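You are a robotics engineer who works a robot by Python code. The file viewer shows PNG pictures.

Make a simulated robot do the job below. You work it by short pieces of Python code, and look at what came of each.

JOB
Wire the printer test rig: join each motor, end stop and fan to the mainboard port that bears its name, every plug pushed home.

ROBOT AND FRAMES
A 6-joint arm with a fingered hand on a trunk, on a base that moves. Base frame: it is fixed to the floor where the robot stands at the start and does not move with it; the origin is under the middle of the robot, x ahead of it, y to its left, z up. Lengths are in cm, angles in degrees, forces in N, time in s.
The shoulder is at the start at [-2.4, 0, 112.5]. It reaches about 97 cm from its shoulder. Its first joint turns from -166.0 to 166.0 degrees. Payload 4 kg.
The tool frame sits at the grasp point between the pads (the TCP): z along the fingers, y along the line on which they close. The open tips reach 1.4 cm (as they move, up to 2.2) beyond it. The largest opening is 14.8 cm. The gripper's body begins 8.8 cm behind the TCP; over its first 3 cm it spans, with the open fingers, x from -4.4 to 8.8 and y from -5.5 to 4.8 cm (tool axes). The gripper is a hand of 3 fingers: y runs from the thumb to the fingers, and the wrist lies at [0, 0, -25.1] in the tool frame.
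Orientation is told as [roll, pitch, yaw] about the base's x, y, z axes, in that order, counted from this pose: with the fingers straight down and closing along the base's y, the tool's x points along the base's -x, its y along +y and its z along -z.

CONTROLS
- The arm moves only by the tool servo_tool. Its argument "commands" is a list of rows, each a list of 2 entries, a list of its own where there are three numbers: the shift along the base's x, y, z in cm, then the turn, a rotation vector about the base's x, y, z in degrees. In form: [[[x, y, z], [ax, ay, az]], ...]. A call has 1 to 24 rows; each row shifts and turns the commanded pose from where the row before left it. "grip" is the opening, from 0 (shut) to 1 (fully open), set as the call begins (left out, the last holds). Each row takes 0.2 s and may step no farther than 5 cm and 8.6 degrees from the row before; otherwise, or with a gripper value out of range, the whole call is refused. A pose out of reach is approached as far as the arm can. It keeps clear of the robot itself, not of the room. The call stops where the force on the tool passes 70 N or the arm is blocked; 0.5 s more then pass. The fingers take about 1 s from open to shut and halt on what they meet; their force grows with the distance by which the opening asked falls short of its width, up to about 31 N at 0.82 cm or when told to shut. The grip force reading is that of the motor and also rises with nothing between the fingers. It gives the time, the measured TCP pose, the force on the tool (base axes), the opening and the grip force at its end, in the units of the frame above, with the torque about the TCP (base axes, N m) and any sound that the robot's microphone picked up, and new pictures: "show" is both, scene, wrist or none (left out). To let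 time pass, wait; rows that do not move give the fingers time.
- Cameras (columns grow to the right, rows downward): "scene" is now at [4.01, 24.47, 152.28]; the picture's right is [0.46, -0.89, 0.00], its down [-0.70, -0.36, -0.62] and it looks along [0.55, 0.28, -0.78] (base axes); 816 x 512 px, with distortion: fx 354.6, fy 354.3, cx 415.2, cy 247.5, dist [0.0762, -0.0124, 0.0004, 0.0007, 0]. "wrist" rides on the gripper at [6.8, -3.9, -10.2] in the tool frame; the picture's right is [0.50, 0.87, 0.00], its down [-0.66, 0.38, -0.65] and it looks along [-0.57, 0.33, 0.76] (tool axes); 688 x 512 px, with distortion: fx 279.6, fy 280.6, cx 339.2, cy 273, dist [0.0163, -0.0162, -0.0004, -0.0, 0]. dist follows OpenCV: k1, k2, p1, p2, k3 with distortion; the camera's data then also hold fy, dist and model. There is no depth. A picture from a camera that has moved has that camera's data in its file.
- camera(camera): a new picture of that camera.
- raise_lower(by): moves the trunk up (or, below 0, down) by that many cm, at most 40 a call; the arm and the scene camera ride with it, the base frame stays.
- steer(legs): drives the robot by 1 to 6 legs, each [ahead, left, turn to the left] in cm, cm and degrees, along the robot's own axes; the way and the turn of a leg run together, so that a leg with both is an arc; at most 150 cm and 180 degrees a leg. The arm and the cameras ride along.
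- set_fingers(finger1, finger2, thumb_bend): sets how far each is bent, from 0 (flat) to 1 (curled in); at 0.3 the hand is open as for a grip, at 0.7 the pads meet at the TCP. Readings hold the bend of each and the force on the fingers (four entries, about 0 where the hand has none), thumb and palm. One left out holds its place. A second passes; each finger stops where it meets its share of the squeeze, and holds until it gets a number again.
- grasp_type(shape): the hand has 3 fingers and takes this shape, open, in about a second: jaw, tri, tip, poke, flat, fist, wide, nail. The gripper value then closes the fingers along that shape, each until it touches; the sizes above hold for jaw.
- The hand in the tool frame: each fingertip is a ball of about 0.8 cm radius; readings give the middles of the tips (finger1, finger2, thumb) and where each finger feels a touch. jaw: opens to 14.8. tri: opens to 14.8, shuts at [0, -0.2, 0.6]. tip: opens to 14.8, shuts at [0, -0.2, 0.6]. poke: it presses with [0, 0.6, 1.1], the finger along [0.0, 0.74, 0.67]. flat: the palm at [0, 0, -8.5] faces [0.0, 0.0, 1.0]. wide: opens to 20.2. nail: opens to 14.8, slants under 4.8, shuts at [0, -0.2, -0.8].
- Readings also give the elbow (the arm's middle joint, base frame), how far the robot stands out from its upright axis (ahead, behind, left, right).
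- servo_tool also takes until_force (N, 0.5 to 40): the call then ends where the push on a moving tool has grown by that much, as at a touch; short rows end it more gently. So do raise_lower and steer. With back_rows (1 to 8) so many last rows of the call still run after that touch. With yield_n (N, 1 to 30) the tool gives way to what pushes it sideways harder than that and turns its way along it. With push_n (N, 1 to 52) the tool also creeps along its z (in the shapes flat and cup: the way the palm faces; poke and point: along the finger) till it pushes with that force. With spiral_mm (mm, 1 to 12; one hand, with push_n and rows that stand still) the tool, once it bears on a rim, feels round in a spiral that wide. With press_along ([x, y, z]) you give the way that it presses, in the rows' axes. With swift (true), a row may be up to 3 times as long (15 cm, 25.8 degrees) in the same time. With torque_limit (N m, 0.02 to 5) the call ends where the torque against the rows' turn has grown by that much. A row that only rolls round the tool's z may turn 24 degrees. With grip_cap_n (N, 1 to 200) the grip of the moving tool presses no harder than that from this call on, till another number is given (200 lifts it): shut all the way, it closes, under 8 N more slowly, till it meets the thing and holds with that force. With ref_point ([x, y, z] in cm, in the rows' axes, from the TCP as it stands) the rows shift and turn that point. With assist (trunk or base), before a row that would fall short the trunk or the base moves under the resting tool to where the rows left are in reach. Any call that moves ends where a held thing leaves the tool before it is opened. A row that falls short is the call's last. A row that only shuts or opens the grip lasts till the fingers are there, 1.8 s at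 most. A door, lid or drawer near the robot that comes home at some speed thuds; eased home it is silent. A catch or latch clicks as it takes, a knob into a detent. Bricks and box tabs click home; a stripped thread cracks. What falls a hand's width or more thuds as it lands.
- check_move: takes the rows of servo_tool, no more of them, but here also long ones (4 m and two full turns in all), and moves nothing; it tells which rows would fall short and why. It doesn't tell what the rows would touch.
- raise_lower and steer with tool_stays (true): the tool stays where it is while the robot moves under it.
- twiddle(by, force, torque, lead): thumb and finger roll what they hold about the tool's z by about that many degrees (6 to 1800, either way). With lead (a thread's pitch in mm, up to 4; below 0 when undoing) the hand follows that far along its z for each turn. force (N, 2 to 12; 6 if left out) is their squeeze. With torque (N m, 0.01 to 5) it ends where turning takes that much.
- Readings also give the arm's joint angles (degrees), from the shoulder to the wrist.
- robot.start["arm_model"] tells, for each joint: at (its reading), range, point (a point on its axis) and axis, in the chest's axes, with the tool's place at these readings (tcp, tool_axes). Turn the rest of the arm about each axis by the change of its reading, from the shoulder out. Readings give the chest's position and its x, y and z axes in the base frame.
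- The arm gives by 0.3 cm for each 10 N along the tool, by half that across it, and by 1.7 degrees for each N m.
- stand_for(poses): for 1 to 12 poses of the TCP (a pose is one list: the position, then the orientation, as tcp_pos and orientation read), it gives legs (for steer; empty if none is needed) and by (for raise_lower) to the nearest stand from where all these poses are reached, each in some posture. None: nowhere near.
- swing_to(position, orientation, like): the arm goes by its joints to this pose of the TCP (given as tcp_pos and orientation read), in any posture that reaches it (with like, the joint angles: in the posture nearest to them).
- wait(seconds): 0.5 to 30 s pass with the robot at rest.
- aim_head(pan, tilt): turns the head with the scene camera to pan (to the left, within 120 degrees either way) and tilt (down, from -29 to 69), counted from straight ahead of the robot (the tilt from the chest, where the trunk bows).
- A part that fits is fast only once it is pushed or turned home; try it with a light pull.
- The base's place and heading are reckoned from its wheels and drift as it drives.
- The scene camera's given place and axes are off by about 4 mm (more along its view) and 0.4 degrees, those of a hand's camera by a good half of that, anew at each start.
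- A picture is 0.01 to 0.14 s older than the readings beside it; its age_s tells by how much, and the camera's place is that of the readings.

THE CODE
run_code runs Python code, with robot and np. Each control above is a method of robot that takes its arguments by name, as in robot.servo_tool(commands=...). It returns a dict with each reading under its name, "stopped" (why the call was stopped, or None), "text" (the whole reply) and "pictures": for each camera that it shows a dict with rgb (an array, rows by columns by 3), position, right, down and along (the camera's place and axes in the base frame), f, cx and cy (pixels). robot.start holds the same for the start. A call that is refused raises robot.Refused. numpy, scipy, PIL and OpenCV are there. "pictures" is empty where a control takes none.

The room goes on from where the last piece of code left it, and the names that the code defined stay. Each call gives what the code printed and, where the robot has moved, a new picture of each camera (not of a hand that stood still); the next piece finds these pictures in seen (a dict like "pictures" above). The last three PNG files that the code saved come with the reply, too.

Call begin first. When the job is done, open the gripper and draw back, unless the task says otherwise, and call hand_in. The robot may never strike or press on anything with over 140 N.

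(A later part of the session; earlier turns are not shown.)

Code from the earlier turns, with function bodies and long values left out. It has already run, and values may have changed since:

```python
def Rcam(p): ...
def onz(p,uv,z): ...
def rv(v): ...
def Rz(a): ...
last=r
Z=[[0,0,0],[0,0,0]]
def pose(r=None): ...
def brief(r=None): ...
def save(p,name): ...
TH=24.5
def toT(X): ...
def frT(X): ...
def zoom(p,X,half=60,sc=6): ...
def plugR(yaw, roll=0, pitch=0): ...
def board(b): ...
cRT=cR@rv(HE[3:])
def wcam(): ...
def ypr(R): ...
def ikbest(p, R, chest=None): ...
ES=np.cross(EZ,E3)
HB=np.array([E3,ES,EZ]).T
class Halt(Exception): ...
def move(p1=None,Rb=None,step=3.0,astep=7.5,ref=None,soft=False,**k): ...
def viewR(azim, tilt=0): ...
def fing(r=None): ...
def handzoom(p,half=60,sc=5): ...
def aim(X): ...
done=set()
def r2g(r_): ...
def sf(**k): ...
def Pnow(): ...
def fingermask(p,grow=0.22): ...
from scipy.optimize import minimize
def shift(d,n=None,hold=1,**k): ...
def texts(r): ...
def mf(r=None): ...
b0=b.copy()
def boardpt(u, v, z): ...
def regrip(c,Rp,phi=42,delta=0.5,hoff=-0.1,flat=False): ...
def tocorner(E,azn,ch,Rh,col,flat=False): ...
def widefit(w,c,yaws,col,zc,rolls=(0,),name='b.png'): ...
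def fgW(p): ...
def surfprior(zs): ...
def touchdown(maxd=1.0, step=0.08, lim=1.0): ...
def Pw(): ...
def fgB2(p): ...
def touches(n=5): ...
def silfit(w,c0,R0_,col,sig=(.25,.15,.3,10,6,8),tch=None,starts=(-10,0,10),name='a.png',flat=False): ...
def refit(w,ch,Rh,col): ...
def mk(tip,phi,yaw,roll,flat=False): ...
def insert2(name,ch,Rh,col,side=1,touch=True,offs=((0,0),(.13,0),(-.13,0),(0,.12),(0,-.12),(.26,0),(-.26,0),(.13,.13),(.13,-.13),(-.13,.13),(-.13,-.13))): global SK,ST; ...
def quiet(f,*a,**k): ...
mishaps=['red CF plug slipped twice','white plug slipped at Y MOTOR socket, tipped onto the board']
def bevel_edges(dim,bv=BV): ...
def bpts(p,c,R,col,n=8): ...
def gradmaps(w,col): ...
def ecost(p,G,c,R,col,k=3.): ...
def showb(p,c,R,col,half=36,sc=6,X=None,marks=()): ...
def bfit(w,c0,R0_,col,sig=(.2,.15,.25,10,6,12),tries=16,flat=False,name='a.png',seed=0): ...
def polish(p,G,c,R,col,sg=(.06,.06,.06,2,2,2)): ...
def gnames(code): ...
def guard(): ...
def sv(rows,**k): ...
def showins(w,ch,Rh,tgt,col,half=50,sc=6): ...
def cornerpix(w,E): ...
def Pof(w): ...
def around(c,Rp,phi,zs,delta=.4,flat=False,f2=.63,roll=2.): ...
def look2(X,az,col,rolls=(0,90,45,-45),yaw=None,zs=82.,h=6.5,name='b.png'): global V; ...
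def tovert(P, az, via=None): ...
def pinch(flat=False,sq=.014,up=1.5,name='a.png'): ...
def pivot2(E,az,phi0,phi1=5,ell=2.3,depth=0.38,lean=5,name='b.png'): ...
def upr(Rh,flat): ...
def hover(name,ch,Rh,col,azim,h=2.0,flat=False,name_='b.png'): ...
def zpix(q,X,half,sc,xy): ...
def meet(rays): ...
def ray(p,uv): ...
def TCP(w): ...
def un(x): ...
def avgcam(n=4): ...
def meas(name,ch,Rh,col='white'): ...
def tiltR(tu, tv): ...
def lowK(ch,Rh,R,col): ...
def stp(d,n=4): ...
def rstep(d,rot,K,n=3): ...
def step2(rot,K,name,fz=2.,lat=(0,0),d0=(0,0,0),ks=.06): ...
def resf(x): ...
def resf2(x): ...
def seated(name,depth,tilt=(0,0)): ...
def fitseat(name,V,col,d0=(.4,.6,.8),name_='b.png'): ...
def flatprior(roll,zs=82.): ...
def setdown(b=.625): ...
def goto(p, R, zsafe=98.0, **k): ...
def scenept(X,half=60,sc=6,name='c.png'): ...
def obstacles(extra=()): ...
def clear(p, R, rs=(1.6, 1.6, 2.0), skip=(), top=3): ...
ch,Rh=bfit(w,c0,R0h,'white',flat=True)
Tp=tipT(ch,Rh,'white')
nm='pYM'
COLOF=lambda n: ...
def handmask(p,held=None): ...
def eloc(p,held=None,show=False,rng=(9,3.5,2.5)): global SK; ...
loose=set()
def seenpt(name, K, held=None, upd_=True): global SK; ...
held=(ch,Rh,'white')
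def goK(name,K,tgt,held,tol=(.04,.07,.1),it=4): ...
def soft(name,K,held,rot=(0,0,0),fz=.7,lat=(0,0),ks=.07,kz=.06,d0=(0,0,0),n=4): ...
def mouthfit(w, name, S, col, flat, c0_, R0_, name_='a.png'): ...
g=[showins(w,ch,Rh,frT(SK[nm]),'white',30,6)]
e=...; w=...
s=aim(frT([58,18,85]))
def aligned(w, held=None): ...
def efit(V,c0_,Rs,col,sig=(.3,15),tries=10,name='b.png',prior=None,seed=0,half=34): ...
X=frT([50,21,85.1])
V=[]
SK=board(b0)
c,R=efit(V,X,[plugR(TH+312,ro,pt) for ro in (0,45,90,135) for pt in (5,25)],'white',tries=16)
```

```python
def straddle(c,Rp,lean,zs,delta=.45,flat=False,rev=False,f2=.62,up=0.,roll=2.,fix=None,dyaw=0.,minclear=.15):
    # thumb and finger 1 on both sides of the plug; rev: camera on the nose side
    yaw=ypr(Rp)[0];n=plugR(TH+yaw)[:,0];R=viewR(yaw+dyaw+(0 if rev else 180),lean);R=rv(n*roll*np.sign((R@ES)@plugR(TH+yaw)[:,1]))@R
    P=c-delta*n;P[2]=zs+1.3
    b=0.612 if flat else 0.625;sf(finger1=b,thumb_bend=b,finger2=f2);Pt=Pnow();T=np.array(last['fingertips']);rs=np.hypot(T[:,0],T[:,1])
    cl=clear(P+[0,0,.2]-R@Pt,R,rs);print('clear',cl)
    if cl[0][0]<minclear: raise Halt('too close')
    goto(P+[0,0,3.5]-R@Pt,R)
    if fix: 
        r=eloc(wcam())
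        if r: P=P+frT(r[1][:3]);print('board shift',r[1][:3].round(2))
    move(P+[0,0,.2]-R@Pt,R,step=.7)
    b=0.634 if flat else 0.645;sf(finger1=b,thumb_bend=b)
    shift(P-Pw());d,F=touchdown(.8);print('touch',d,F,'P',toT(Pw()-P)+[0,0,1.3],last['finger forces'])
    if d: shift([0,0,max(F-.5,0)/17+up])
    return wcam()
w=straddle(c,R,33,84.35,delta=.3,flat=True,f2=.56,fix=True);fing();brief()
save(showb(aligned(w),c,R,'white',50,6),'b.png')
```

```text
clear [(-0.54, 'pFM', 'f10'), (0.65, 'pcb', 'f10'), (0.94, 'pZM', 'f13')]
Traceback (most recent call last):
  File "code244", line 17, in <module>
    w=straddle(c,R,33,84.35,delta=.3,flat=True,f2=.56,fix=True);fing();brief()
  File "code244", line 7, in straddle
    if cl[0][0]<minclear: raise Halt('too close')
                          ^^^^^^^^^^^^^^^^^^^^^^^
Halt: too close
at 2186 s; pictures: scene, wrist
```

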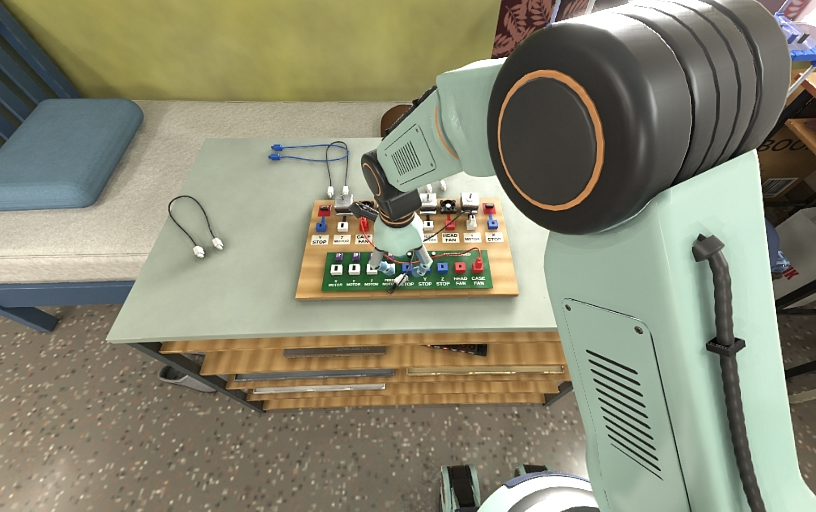

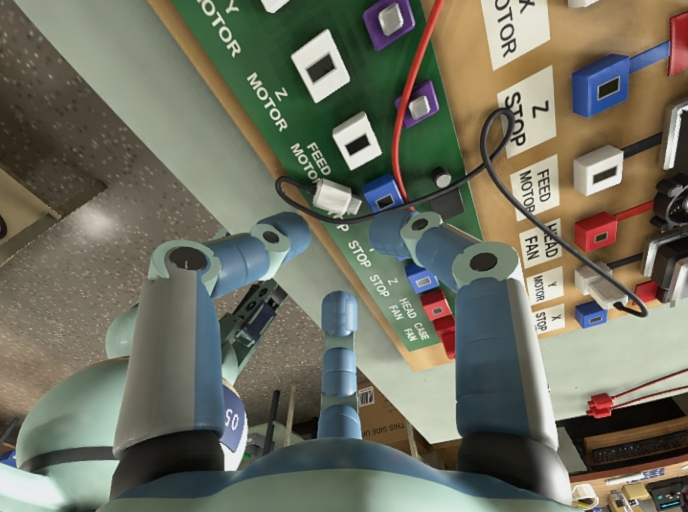

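```python
def obstacles(extra=()):
    o=toT(boardpt(52.92,19.69,0))-[52.92,19.69,0];B=[('table',39.8,100.5,-33,78.5,70,82),('board',46.75+o[0],75.3+o[0],-4.3+o[1],43.6+o[1],82.3,83.8),('pcb',48.2,58.6,.6,39,83.8,84.3)]
    for k,p in SK.items():
        B.append((k,p[0]-.97,p[0]+.97,p[1]-.97,p[1]+.97,83.8,p[2]))
        if k in done or k in loose: B.append((k+'plug',p[0]-.8,p[0]+.8,p[1]-.6,p[1]+.6,p[2],p[2]+2.2))
        if k[0]=='d':
            if k[2]=='M': B+=[(k+'motor',p[0]+4.0,p[0]+8.1,p[1]-2.05,p[1]+2.05,83.8,87.4),(k+'shaft',p[0]+5.7,p[0]+6.4,p[1]-.3,p[1]+.3,87.4,89.3)]
            elif k[2]=='F': B.append((k+'fan',p[0]+4.0,p[0]+8.1,p[1]-2.05,p[1]+2.05,83.8,85.2))
            else: B.append((k+'stop',p[0]+4.3,p[0]+7.8,p[1]-1.5,p[1]+1.5,83.8,85.4))
    return B+list(extra)
def straddle(c,Rp,lean,zs,delta=.45,flat=False,rev=False,f2=.62,up=0.,roll=2.,fix=None,dyaw=0.,minclear=.1,b=None,side=0.):
    # thumb and finger 1 on both sides of the plug; rev: camera on the nose side
    yaw=ypr(Rp)[0];Rq=plugR(TH+yaw);n=Rq[:,0];R=viewR(yaw+dyaw+(0 if rev else 180),lean);R=rv(n*roll*np.sign((R@ES)@Rq[:,1]))@R
    P=c-delta*n+side*Rq[:,1];P[2]=zs+1.3
    b1=0.634 if flat else 0.645;b=b or (0.612 if flat else 0.625);sf(finger1=b,thumb_bend=b,finger2=f2);Pt=Pnow();T=np.array(last['fingertips']);rs=np.hypot(T[:,0],T[:,1])
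    cl=clear(P+[0,0,.1]-R@Pt,R,rs);print('clear',cl)
    if cl[0][0]<minclear: raise Halt('too close')
    goto(P+[0,0,3.5]-R@Pt,R)
    if fix: 
        r=eloc(wcam())
        if r: P=P+frT(r[1][:3]);print('board shift',r[1][:3].round(2))
    move(P+[0,0,1.3]-R@Pt,R,step=.8);move(pose()[0]+P+[0,0,.2]-Pw(),R,step=.5)
    if b1-b>.005: sf(finger1=b1,thumb_bend=b1)
    shift(P-Pw());d,F=touchdown(.8);print('touch',d,F,'P',toT(Pw()-P)+[0,0,1.3],last['finger forces'])
    if d: shift([0,0,max(F-.5,0)/25+up])
    return wcam()
w=straddle(c,R,35,84.35,delta=.55,flat=True,f2=.56,fix=True,b=.631,dyaw=6,side=-.05,minclear=-.05);fing();brief()
save(showb(aligned(w),c,R,'white',50,6),'b.png')
```

```text
clear [(0.1, 'pFM', 'f10'), (0.37, 'pcb', 'f10'), (0.87, 'board', 'f10')]
board shift [-0.06  0.06 -0.05]
touch 0.24 1.42 P [0.05 0.02 1.18] [1.5, 0.0, 0.0, 0.0, 0.0, 0.1]
tips(e3,s,z) [[-1.05, -1.8, 0.7], [3.36, -0.08, 0.65], [-1.02, 1.78, 0.48]] touch [[-1.32, -1.39, 1.49], None, None] ff [3.3, 0.1, 0.1, 0.1, 0.0, 0.0] gf 1.5 F [-0.3, 1.0, 2.8]
t 2196.4 p [36.21, 40.29, 86.47] o [17.4, -30.5, -52.8] F [-0.3, 1.0, 2.8] w 2.04 ff [3.3, 0.1, 0.1, 0.1, 0.0, 0.0] J [-44.2, 39.9, 0.0, 107.3, -61.9, 46.8, 77.6]
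at 2196 s; pictures: scene, wrist, b.png
```

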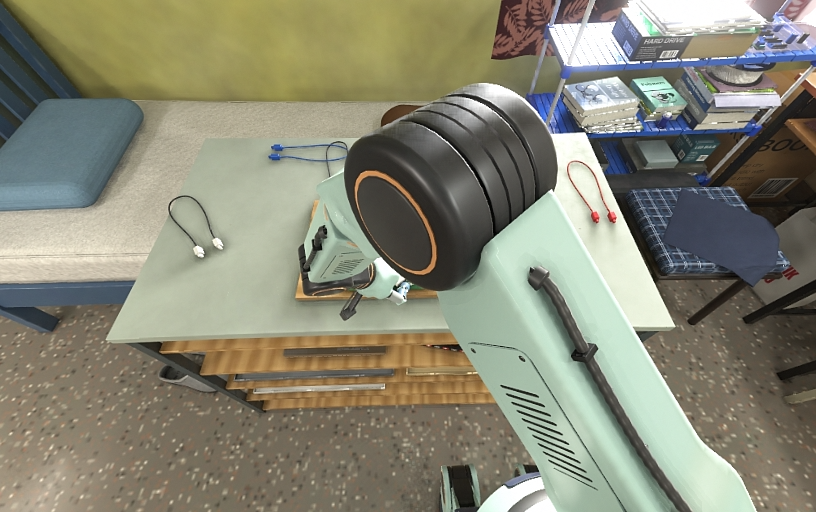

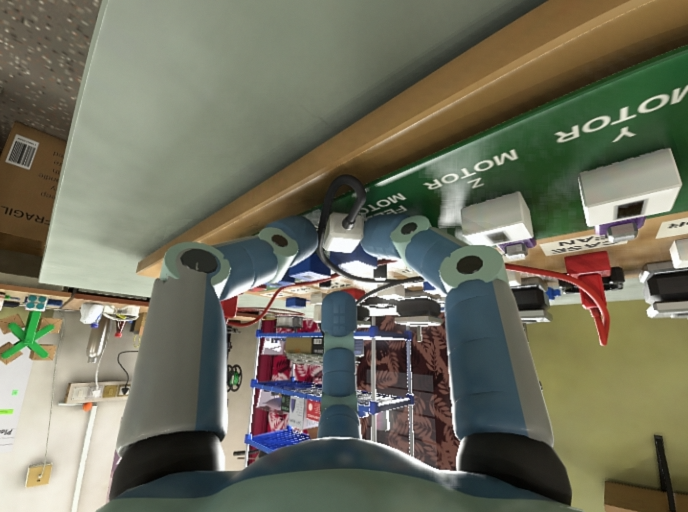

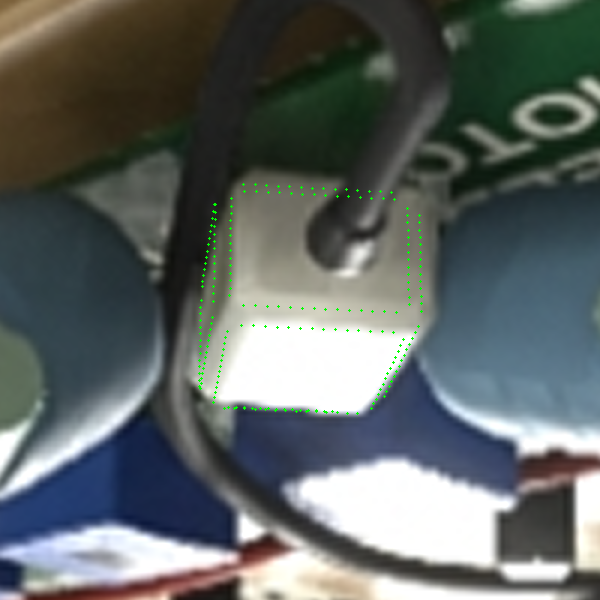

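```python
shift([0,0,.07]);pinch(True,up=2.0);brief()
```

```text
tips(e3,s,z) [[-1.0, -1.78, 0.55], [3.36, -0.08, 0.65], [-0.43, 0.78, 0.43]] touch [[-0.87, -1.32, 0.53], None, [-0.69, 0.21, 0.49]] ff [12.1, 0.1, 0.0, 0.0, 5.2, 0.0] gf 8.0 F [-0.5, -1.1, -0.1]
t 2201.5 p [36.38, 40.22, 88.58] o [17.3, -30.6, -52.7] F [-0.5, -1.1, -0.1] w 1.23 ff [12.1, 0.1, 0.0, 0.0, 5.2, 0.0] J [-44.4, 37.3, 0.0, 107.6, -60.0, 47.9, 74.9]
at 2202 s; pictures: scene, wrist, a.png
```

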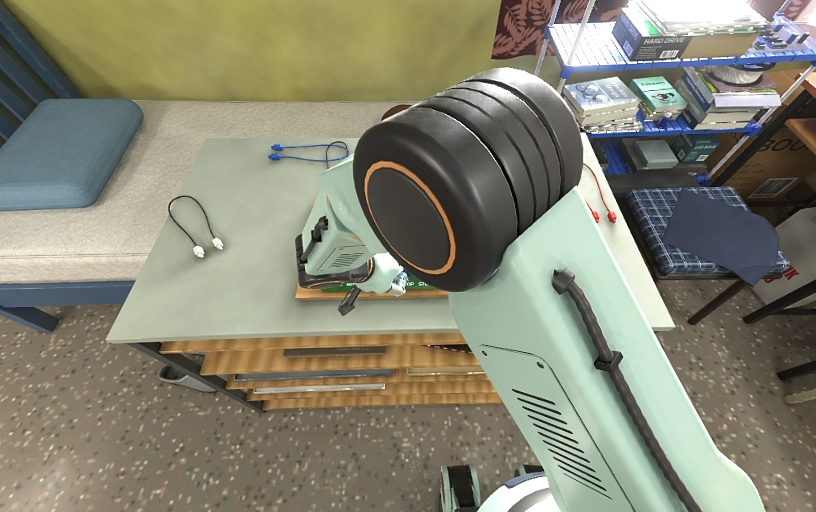

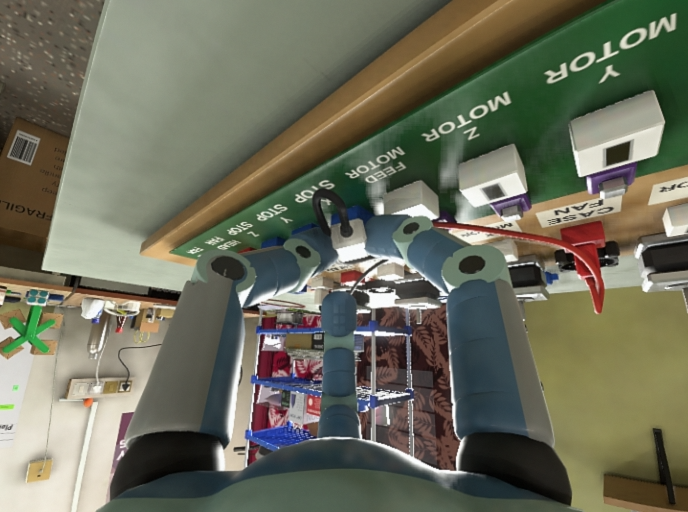

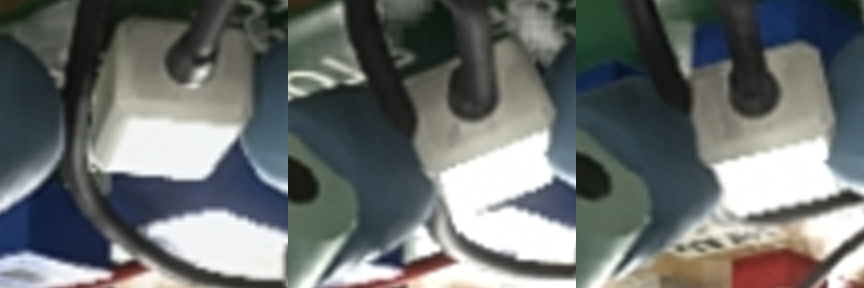

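```python
shift([0,0,4],n=5);fing();print(last['wrist_torque'])
Pt=Pnow();p,Rc=pose()
move(frT([48,5,92])-Rc@Pt,Rc,step=2);fing()
Rn=viewR(150,25);move(frT([52,-17,90])-Rn@Pt,Rn,ref=Pt,step=2,astep=5);fing()
move(frT([52,-18,84.2])-Rn@Pt,Rn,step=1.2);fing();brief()
s=aim(frT([56,-6,84]));save(zoom(s,frT([56,-6,84]),90,5)[0],'c.png');save(handzoom(wcam(),50,6),'a.png')
```

```text
tips(e3,s,z) [[-1.41, -1.85, 0.76], [3.36, -0.08, 0.65], [-0.31, 0.46, 0.22]] touch [[-1.24, -1.41, 0.66], None, [-0.59, -0.03, 0.37]] ff [11.9, 0.1, 0.0, 0.0, 6.5, 0.0] gf 9.5 F [0.8, 0.0, 0.5]
[0.01, 0.01, 0.01]
tips(e3,s,z) [[-1.52, -1.84, 0.77], [3.36, -0.08, 0.65], [-0.31, 0.46, 0.22]] touch [[-1.28, -1.46, 0.57], None, [-0.55, 0.03, 0.34]] ff [12.2, 0.0, 0.0, 0.0, 6.7, 0.0] gf 9.2 F [0.1, 0.1, 0.5]
tips(e3,s,z) [[-1.7, -1.85, 0.65], [3.36, -0.08, 0.65], [-0.26, 0.38, 0.17]] touch [[-1.39, -1.39, 0.6], None, [-0.59, 0.0, 0.6]] ff [11.8, 0.0, 0.0, 0.1, 6.8, 0.1] gf 9.5 F [-0.9, 0.3, -0.8]
tips(e3,s,z) [[-1.7, -1.85, 0.65], [3.36, -0.08, 0.65], [-0.24, 0.31, 0.11]] touch [[-1.48, -1.47, 0.61], None, [-0.58, -0.03, 0.51]] ff [12.0, 0.0, 0.0, 0.0, 5.9, 0.1] gf 9.5 F [0.2, -0.3, 0.3]
t 2211.7 p [55.33, 4.52, 84.75] o [13.2, -21.2, -38.3] F [0.2, -0.3, 0.3] w 1.22 ff [12.0, 0.0, 0.0, 0.0, 5.9, 0.1] J [16.2, 31.0, 0.0, 124.3, -152.2, 7.7, 105.8]
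at 2213 s; pictures: scene, wrist, c.png, a.png
```

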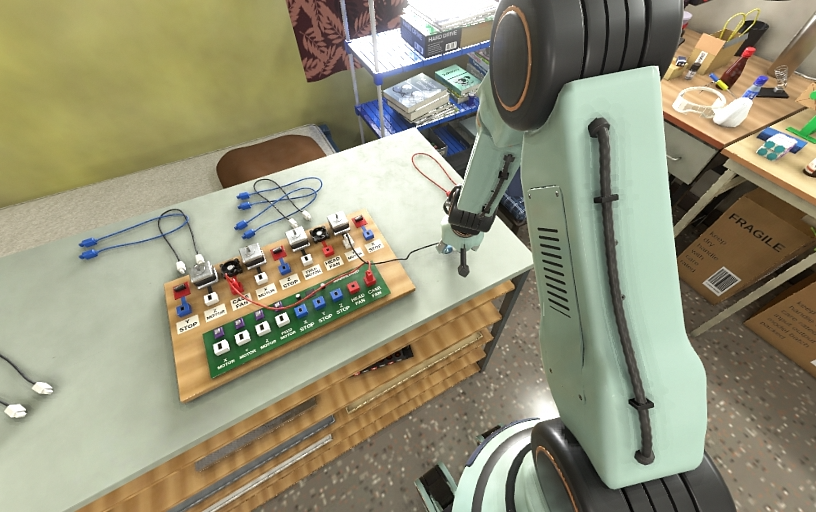

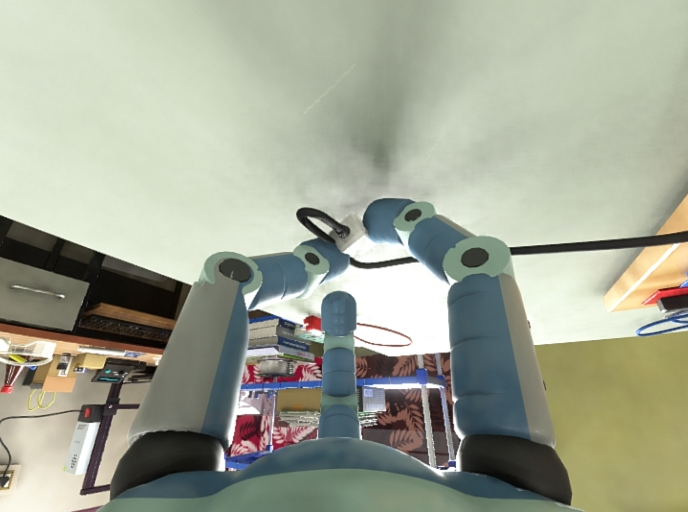

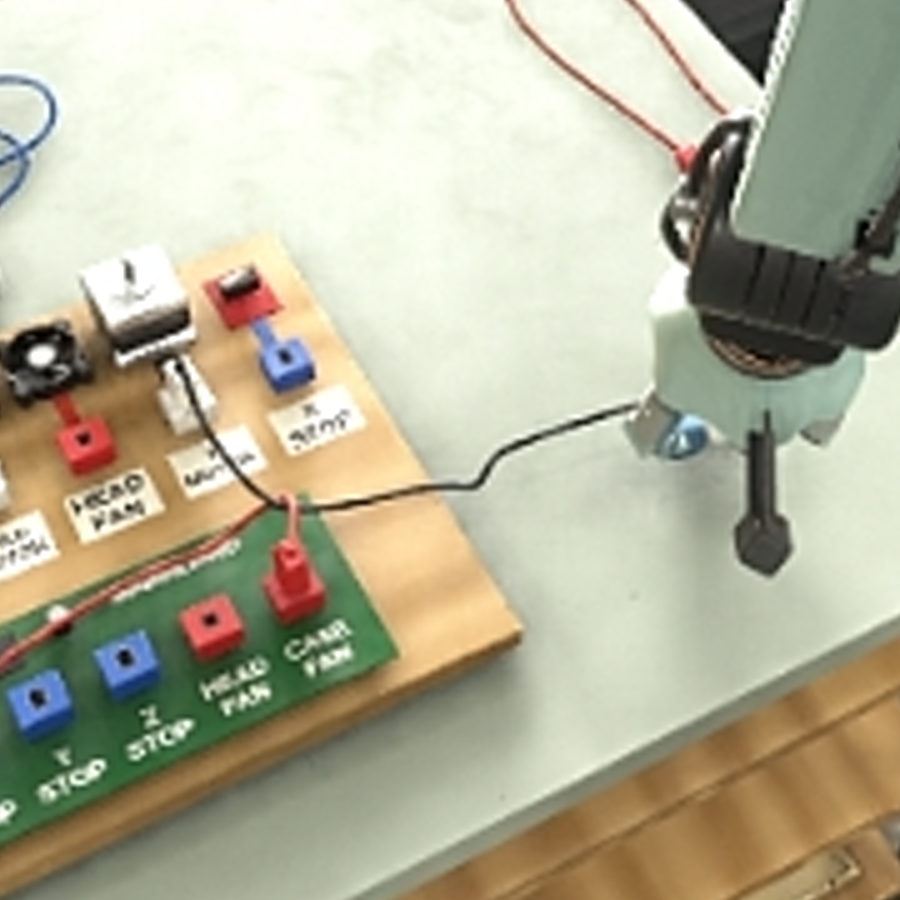

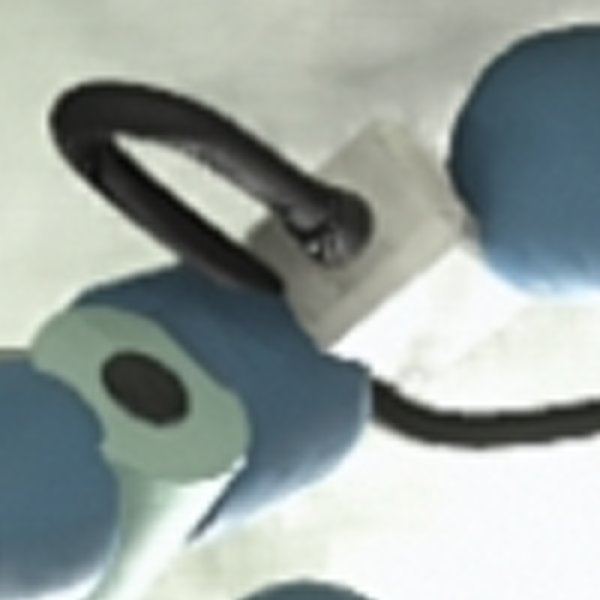

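```python
shift([0,0,-.5]);P=setdown(.615);print(toT(P))
shift([0,0,5],n=4);goto(frT([52,-22,100]),viewR(150),step=3)
s=aim(frT([54,-12,83]));save(zoom(s,frT([54,-12,83]),70,6)[0],'c.png')
```

```text
[ 51.78 -18.07  83.71]
at 2221 s; pictures: scene, wrist, c.png
```

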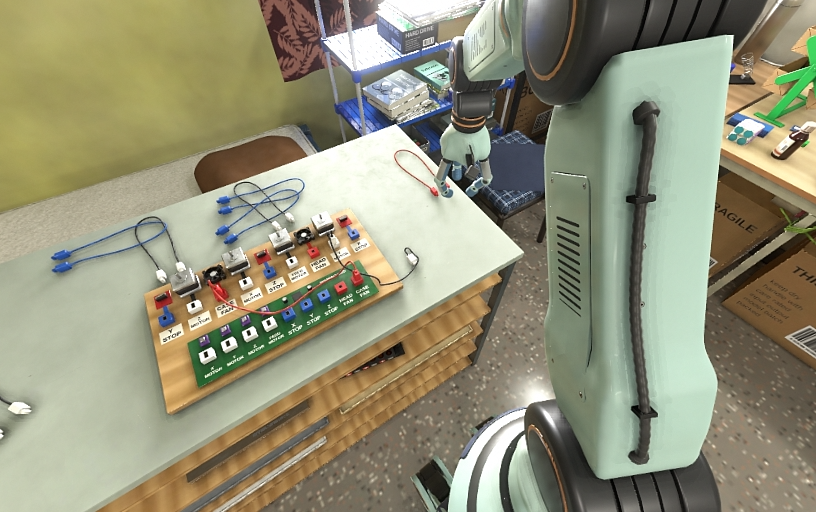

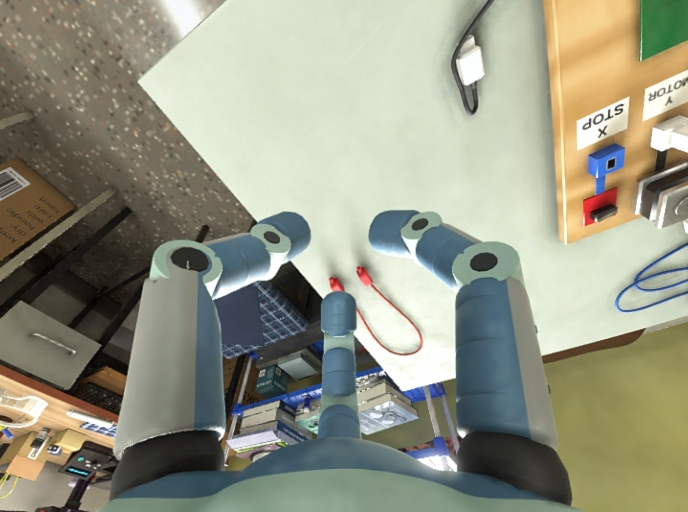

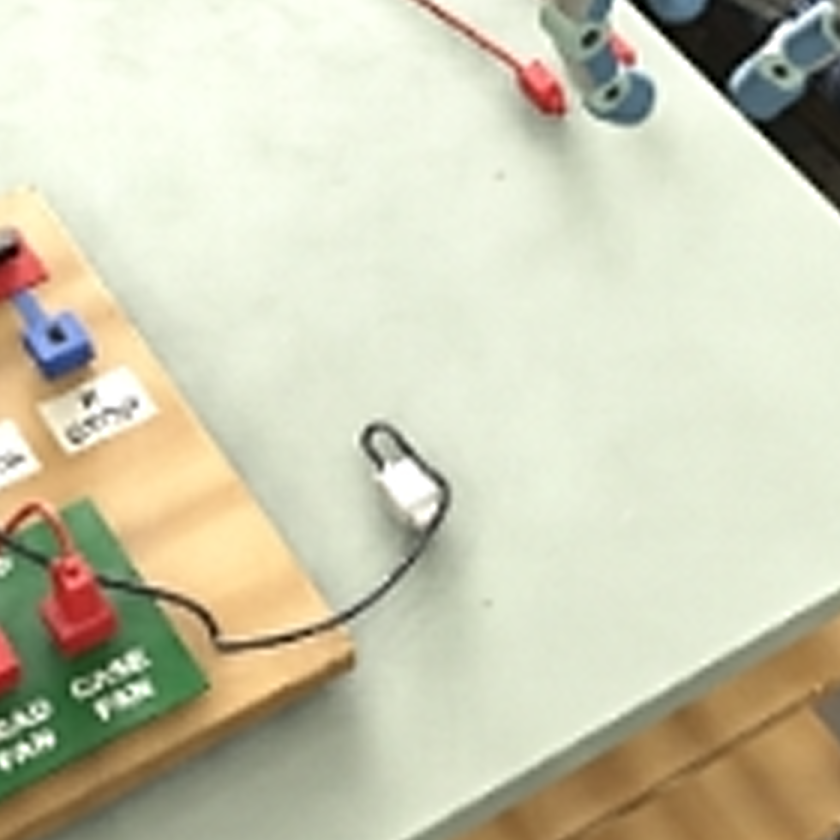

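```python
X=onz(seen['wrist'],(470,64),82.7);print(toT(X));V=[]
for a in (150,60,0): goto(X+[0,0,6.5],viewR(a),step=3,astep=8);V.append(avgcam(2))
save(np.hstack([zoom(q,X,70,3)[0] for q in V]),'a.png')
c,R=efit(V,X,[plugR(TH+178,ro,pt) for ro in (0,45,90,135) for pt in (0,20)],'white',tries=16)
```

```text
[ 52.61 -10.25  82.7 ]
efit [(-177, [52.09, -9.79, 82.48], [180.0, -2.0, 90.0]), (-177, [52.12, -9.77, 82.51], [-179.0, 1.0, 91.0]), (-176, [52.11, -9.78, 82.48], [-180.0, -2.0, 91.0])]
at 2228 s; pictures: scene, wrist, a.png, b.png
```

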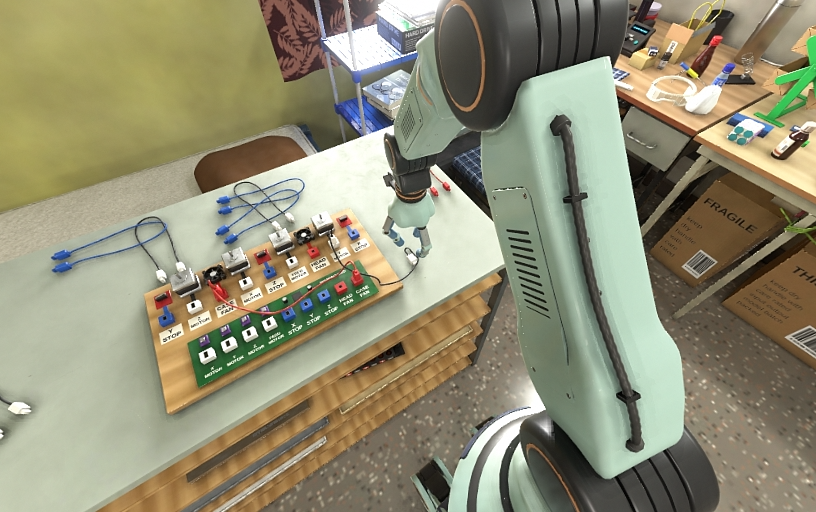

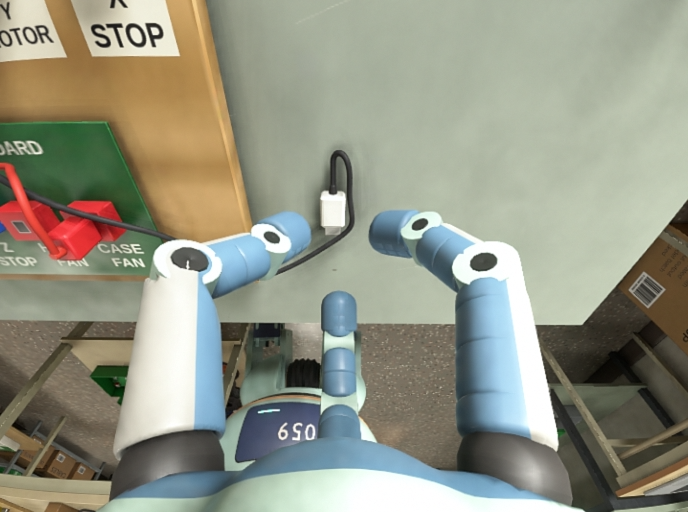

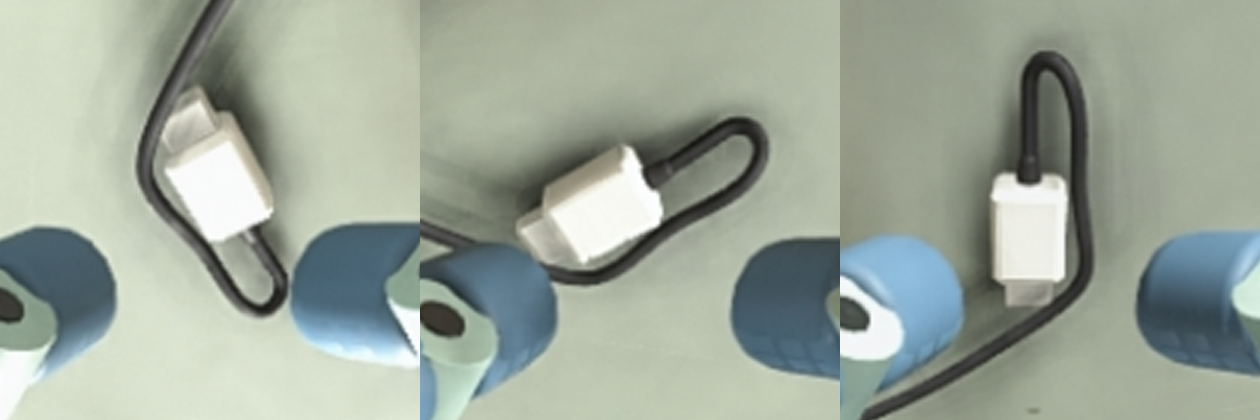

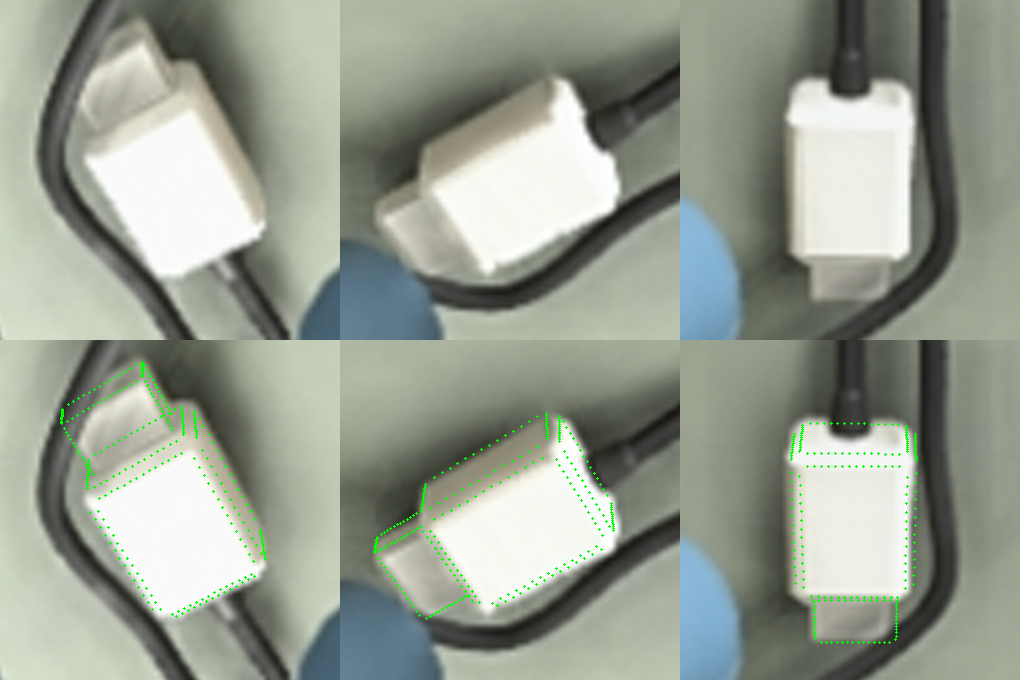

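```python
Pt=np.array(HB@[-1.05,0,.6])
for az in (0,-8,-15):
    for ln in (44,38,33):
        Rg=viewR(az,ln);P=c-R[:,0]*.45;P[2]=83.0;p=P-Rg@Pt
        print(az,ln,clear(p,Rg,(2.1,2.3,2.1),skip=('table',)),ikbest(p,Rg))
```

```text
0 44 [(0.93, 'board', 'th6'), (5.12, 'pcb', 'th7'), (5.41, 'dXS', 'cam')] (array([  6.,  63.,   0.,  60.,  -4.,  93., 114.]), True)
0 38 [(1.12, 'board', 'th6'), (5.21, 'pcb', 'th7'), (5.78, 'dXS', 'cam')] (array([  6.,  57.,   0.,  68.,  -4.,  84., 114.]), True)
0 33 [(1.23, 'board', 'th5'), (5.3, 'pcb', 'th7'), (6.25, 'dXS', 'cam')] (array([  7.,  53.,   0.,  75.,  -3.,  77., 114.]), True)
-8 44 [(1.39, 'board', 'th6'), (5.75, 'pcb', 'th7'), (6.27, 'dXS', 'th9')] (array([  8.,  63.,   0.,  59.,   0.,  94., 119.]), True)
-8 38 [(1.52, 'board', 'th6'), (5.79, 'pcb', 'th7'), (6.69, 'dXS', 'th9')] (array([  8.,  58.,   0.,  68.,   0.,  85., 119.]), True)
-8 33 [(1.56, 'board', 'th5'), (5.84, 'pcb', 'th7'), (7.09, 'dXS', 'th9')] (array([  8.,  54.,   0.,  74.,   0.,  77., 119.]), True)
-15 44 [(1.86, 'board', 'th6'), (6.36, 'pcb', 'th7'), (6.5, 'dXS', 'th9')] (array([ 10.,  63.,   0.,  60.,   4.,  94., 123.]), True)
-15 38 [(1.89, 'board', 'th5'), (6.36, 'pcb', 'th7'), (6.85, 'dXS', 'th9')] (array([ 10.,  58.,   0.,  68.,   4.,  85., 122.]), True)
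-15 33 [(1.91, 'board', 'th5'), (6.38, 'pcb', 'th7'), (7.09, 'dXS', 'th7')] (array([ 10.,  54.,   0.,  75.,   4.,  77., 122.]), True)
at 2228 s; pictures: none, as the robot has not moved
```

```python
w=straddle(c,R,43,82.,delta=.4,flat=True,f2=.62,up=.03,roll=1.);fing();brief()
save(showb(w,c,R,'white',50,6),'b.png')
```

```text
clear [(0.45, 'table', 'f10'), (1.19, 'board', 'th5'), (5.29, 'pcb', 'th7')]
touch 0.4 2.02 P [-0.07  0.1   1.02] [0.0, 0.0, 0.0, 0.0, 2.4, 0.1]
tips(e3,s,z) [[-0.97, -1.69, 0.59], [2.35, 0.03, 0.53], [-1.1, 1.82, 0.62]] touch [] ff [0.1, 0.0, 0.0, 0.0, 0.1, 0.0] gf 0.1 F [0.8, -0.1, 0.7]
t 2239.4 p [51.39, 12.55, 84.25] o [23.8, -36.8, 167.0] F [0.8, -0.1, 0.7] w 2.15 ff [0.1, 0.0, 0.0, 0.0, 0.1, 0.0] J [6.6, 61.2, 0.0, 62.4, -3.4, 91.4, 113.3]
at 2239 s; pictures: scene, wrist, b.png
```

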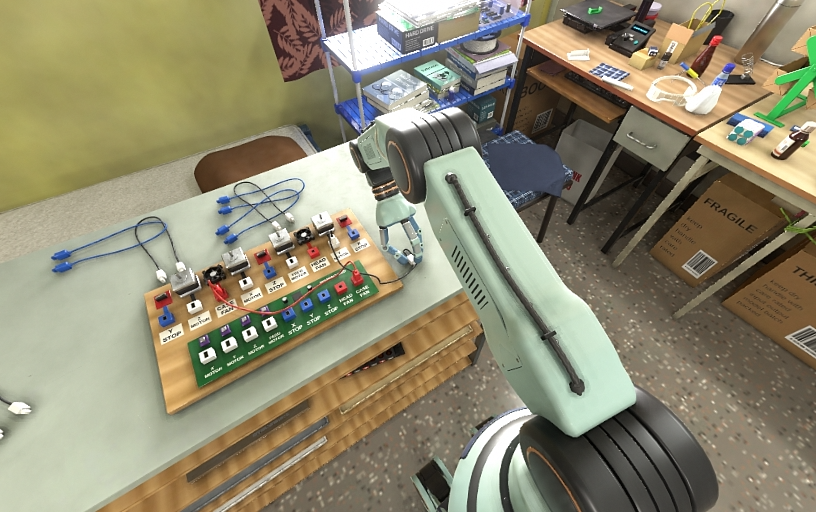

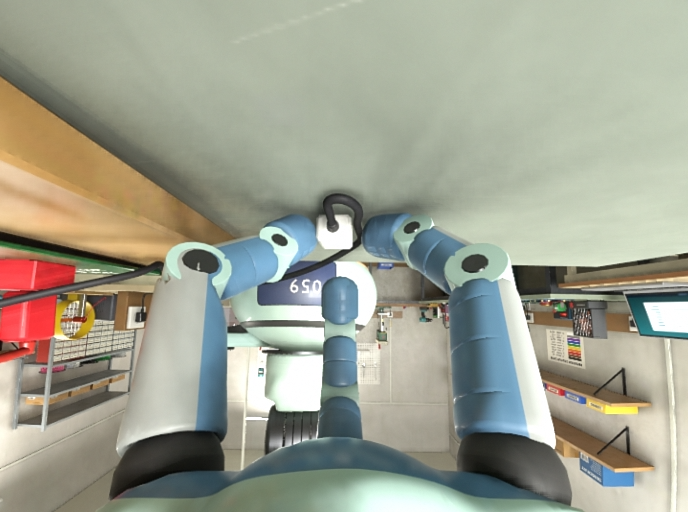

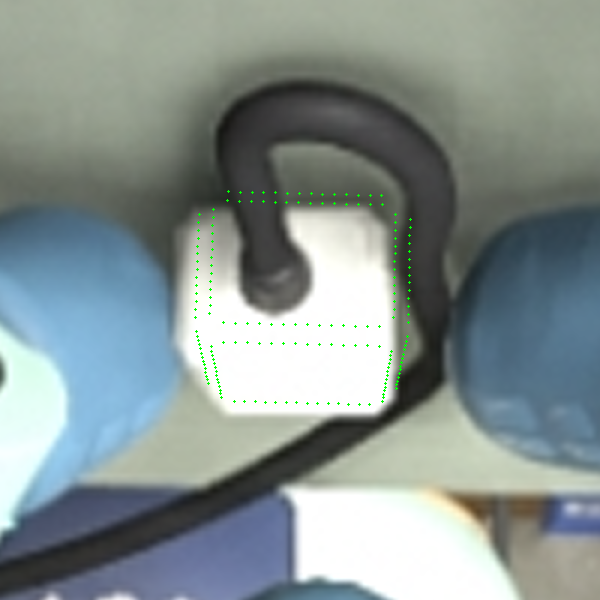

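```python
pinch(True,up=1.5);brief();save(handzoom(wcam(),50,6),'b.png')
```

```text
tips(e3,s,z) [[-0.52, -0.34, 0.17], [2.35, 0.03, 0.53], [-1.3, 2.3, 0.54]] touch [[-0.62, 0.12, 0.58], None, [-1.13, 1.77, 0.45]] ff [5.1, 0.0, 0.0, 0.1, 5.2, 0.1] gf 5.3 F [0.4, -0.5, -0.9]
t 2243.0 p [51.54, 12.67, 85.56] o [23.8, -36.6, 166.9] F [0.4, -0.5, -0.9] w 1.3 ff [5.1, 0.0, 0.0, 0.1, 5.2, 0.1] J [6.6, 59.5, 0.0, 63.1, -3.5, 92.3, 113.3]
at 2243 s; pictures: scene, wrist, a.png, b.png
```

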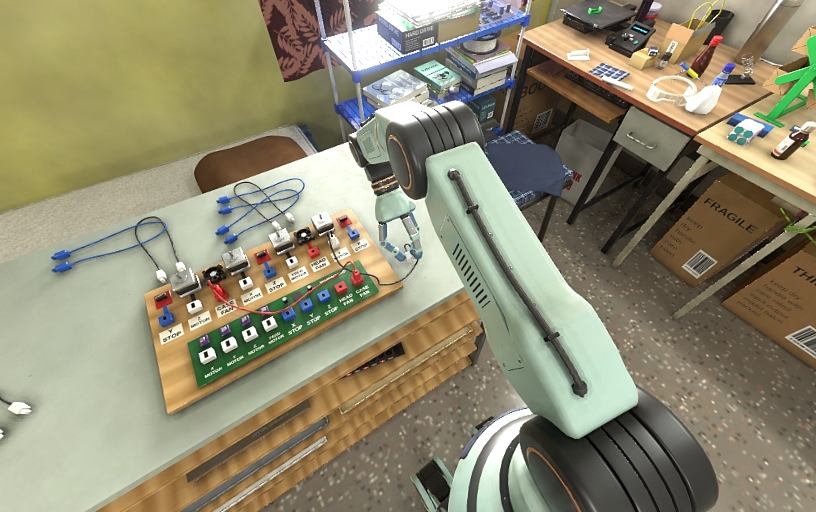

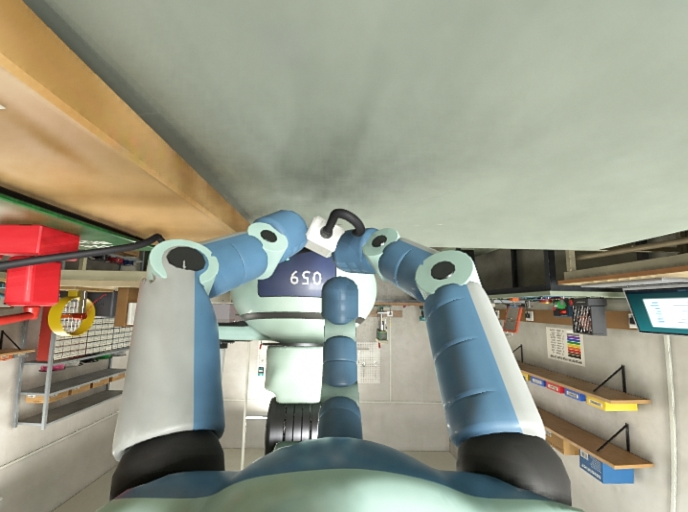

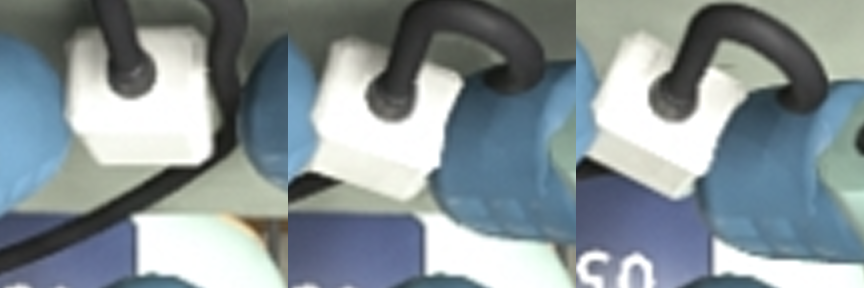

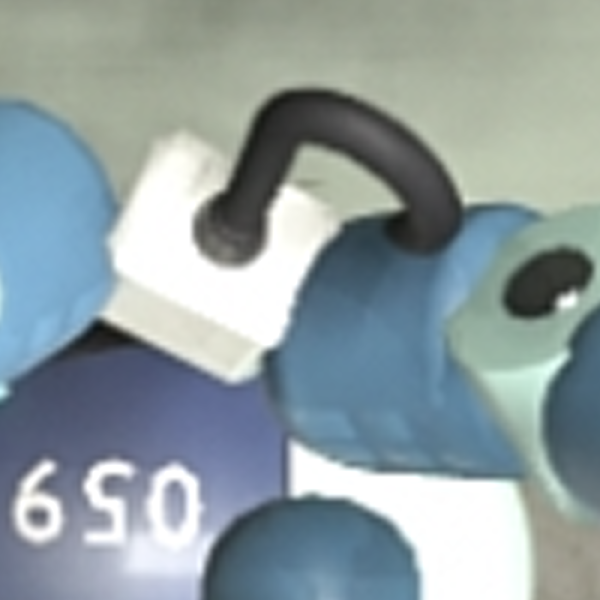

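```python
shift(frT([0,-2,-.9]),n=3);P=setdown(.615);print(toT(P));g=wcam()
X=P+frT([-.4,.7,0]);X[2]=82.6;V=[]
for a in (0,80): goto(X+[0,0,6.5],viewR(a),step=2,astep=8);V.append(avgcam(2))
save(np.hstack([zoom(q,X,70,4)[0] for q in V]),'a.png')
```

```text
[ 52.54 -11.75  83.05]
at 2260 s; pictures: scene, wrist, a.png
```

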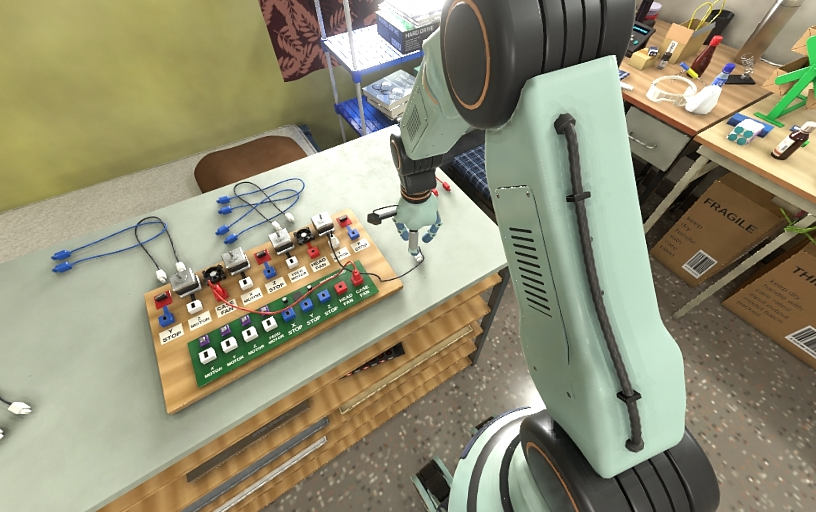

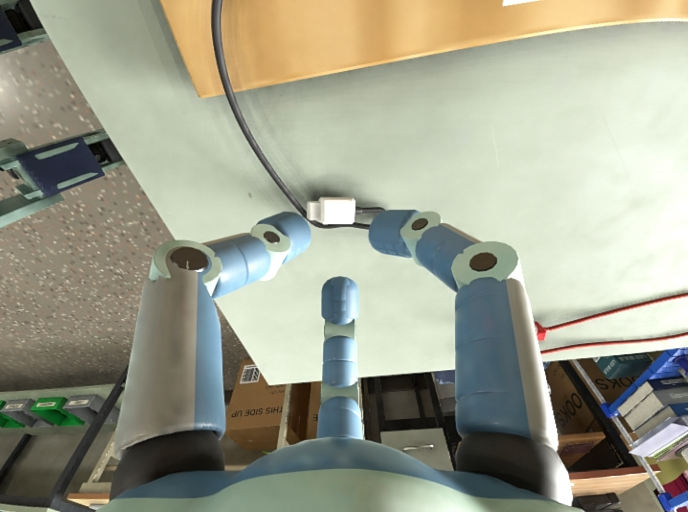

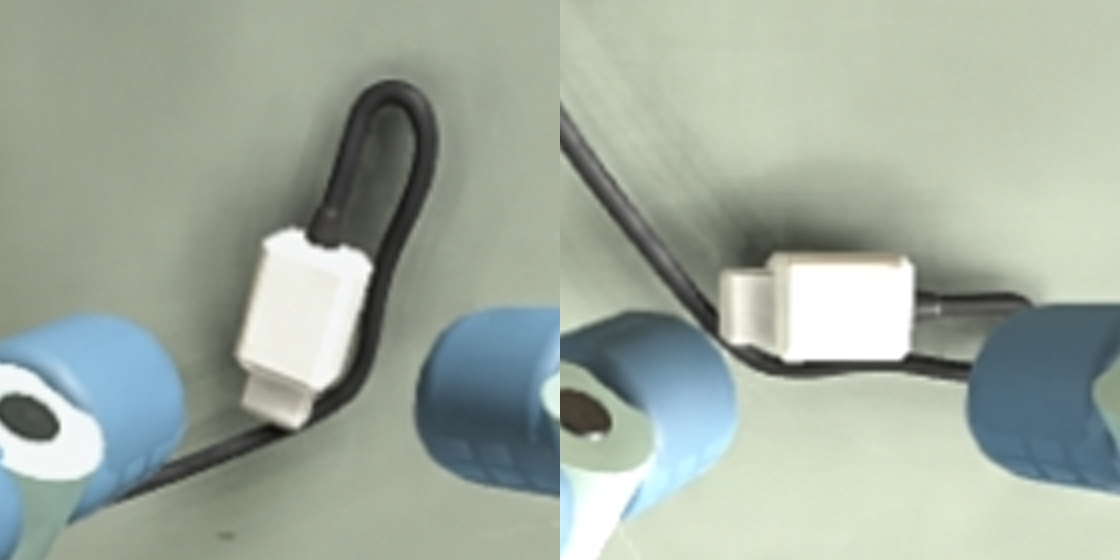

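```python
c,R=efit(V,X,[plugR(TH+166,90,0)],'white',tries=6,name=None)
def centre(w,c,R,col,name='b.png'):
    # sideways offset of the plug from the middle between thumb and finger 1, as this picture shows it
    G=gradmaps(w,col);s_=Rcam(w)[:,0];d_=Rcam(w)[:,1];best=min((ecost(w,G[1.3],c+a*s_+b*d_,R,col)+.5*((a/.15)**2+(b/.15)**2),a,b) for a in np.arange(-.4,.41,.04) for b in np.arange(-.4,.41,.05))
    c1=c+best[1]*s_+best[2]*d_;es=Rcam(w)@cRT.T@ES;off=(c1-Pof(w))@es
    if name: save(showb(w,c1,R,col,45,6),name)
    return off*es,c1
w=straddle(c,R,43,82.,delta=.35,flat=True,f2=.62,up=.03,roll=1.)
d_,c1=centre(w,c,R,'white');print(toT(d_),toT(c1-c));d_[2]=0
shift(d_,n=1,hold=2);fing();g=[wcam()]
sf(finger1=.642,thumb_bend=.642);fing();g.append(wcam())
sf(finger1=.662,thumb_bend=.664);fing();g.append(wcam())
shift([0,0,1.2],n=5);fing();g.append(wcam())
save(np.hstack([handzoom(q,36,4) for q in g]),'a.png')
```

```text
efit [(-88, [51.95, -11.32, 82.93], [162.0, -14.0, 100.0]), (-80, [52.0, -11.36, 82.83], [165.0, -10.0, 99.0]), (-73, [51.99, -11.34, 82.59], [168.0, -11.0, 98.0])]
clear [(0.46, 'table', 'f10'), (3.6, 'board', 'th3'), (8.09, 'dXS', 'th7')]
touch 0.4 3.1 P [ 0.   -0.12  1.  ] [0.1, 0.1, 0.0, 0.0, 2.4, 0.0]
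[0.02 0.07 0.  ] [ 0.02 -0.04 -0.3 ]
tips(e3,s,z) [[-0.91, -1.91, 0.57], [2.35, 0.03, 0.53], [-0.94, 1.72, 0.6]] touch [] ff [0.0, 0.0, 0.1, 0.0, 0.1, 0.1] gf 0.1 F [-1.0, -0.2, 0.1]
tips(e3,s,z) [[-0.92, -1.69, 0.49], [2.35, 0.03, 0.53], [-0.94, 1.72, 0.6]] touch [] ff [0.1, 0.0, 0.0, 0.1, 0.0, 0.0] gf 0.0 F [0.1, 0.6, 0.0]
tips(e3,s,z) [[-0.68, -1.44, 0.61], [2.35, 0.03, 0.53], [-0.78, 1.34, 0.6]] touch [[-0.64, -0.9, 0.73], None, [-0.79, 0.71, 0.61]] ff [5.6, 0.0, 0.1, 0.0, 5.7, 0.0] gf 5.6 F [0.2, -0.7, 0.3]
tips(e3,s,z) [[-0.68, -1.44, 0.61], [2.35, 0.03, 0.53], [-0.78, 1.34, 0.6]] touch [[-0.66, -0.88, 0.6], None, [-0.7, 0.79, 0.43]] ff [5.9, 0.0, 0.1, 0.1, 5.8, 0.1] gf 6.0 F [-0.1, -0.6, -0.7]
at 2277 s; pictures: scene, wrist, b.png, a.png
```

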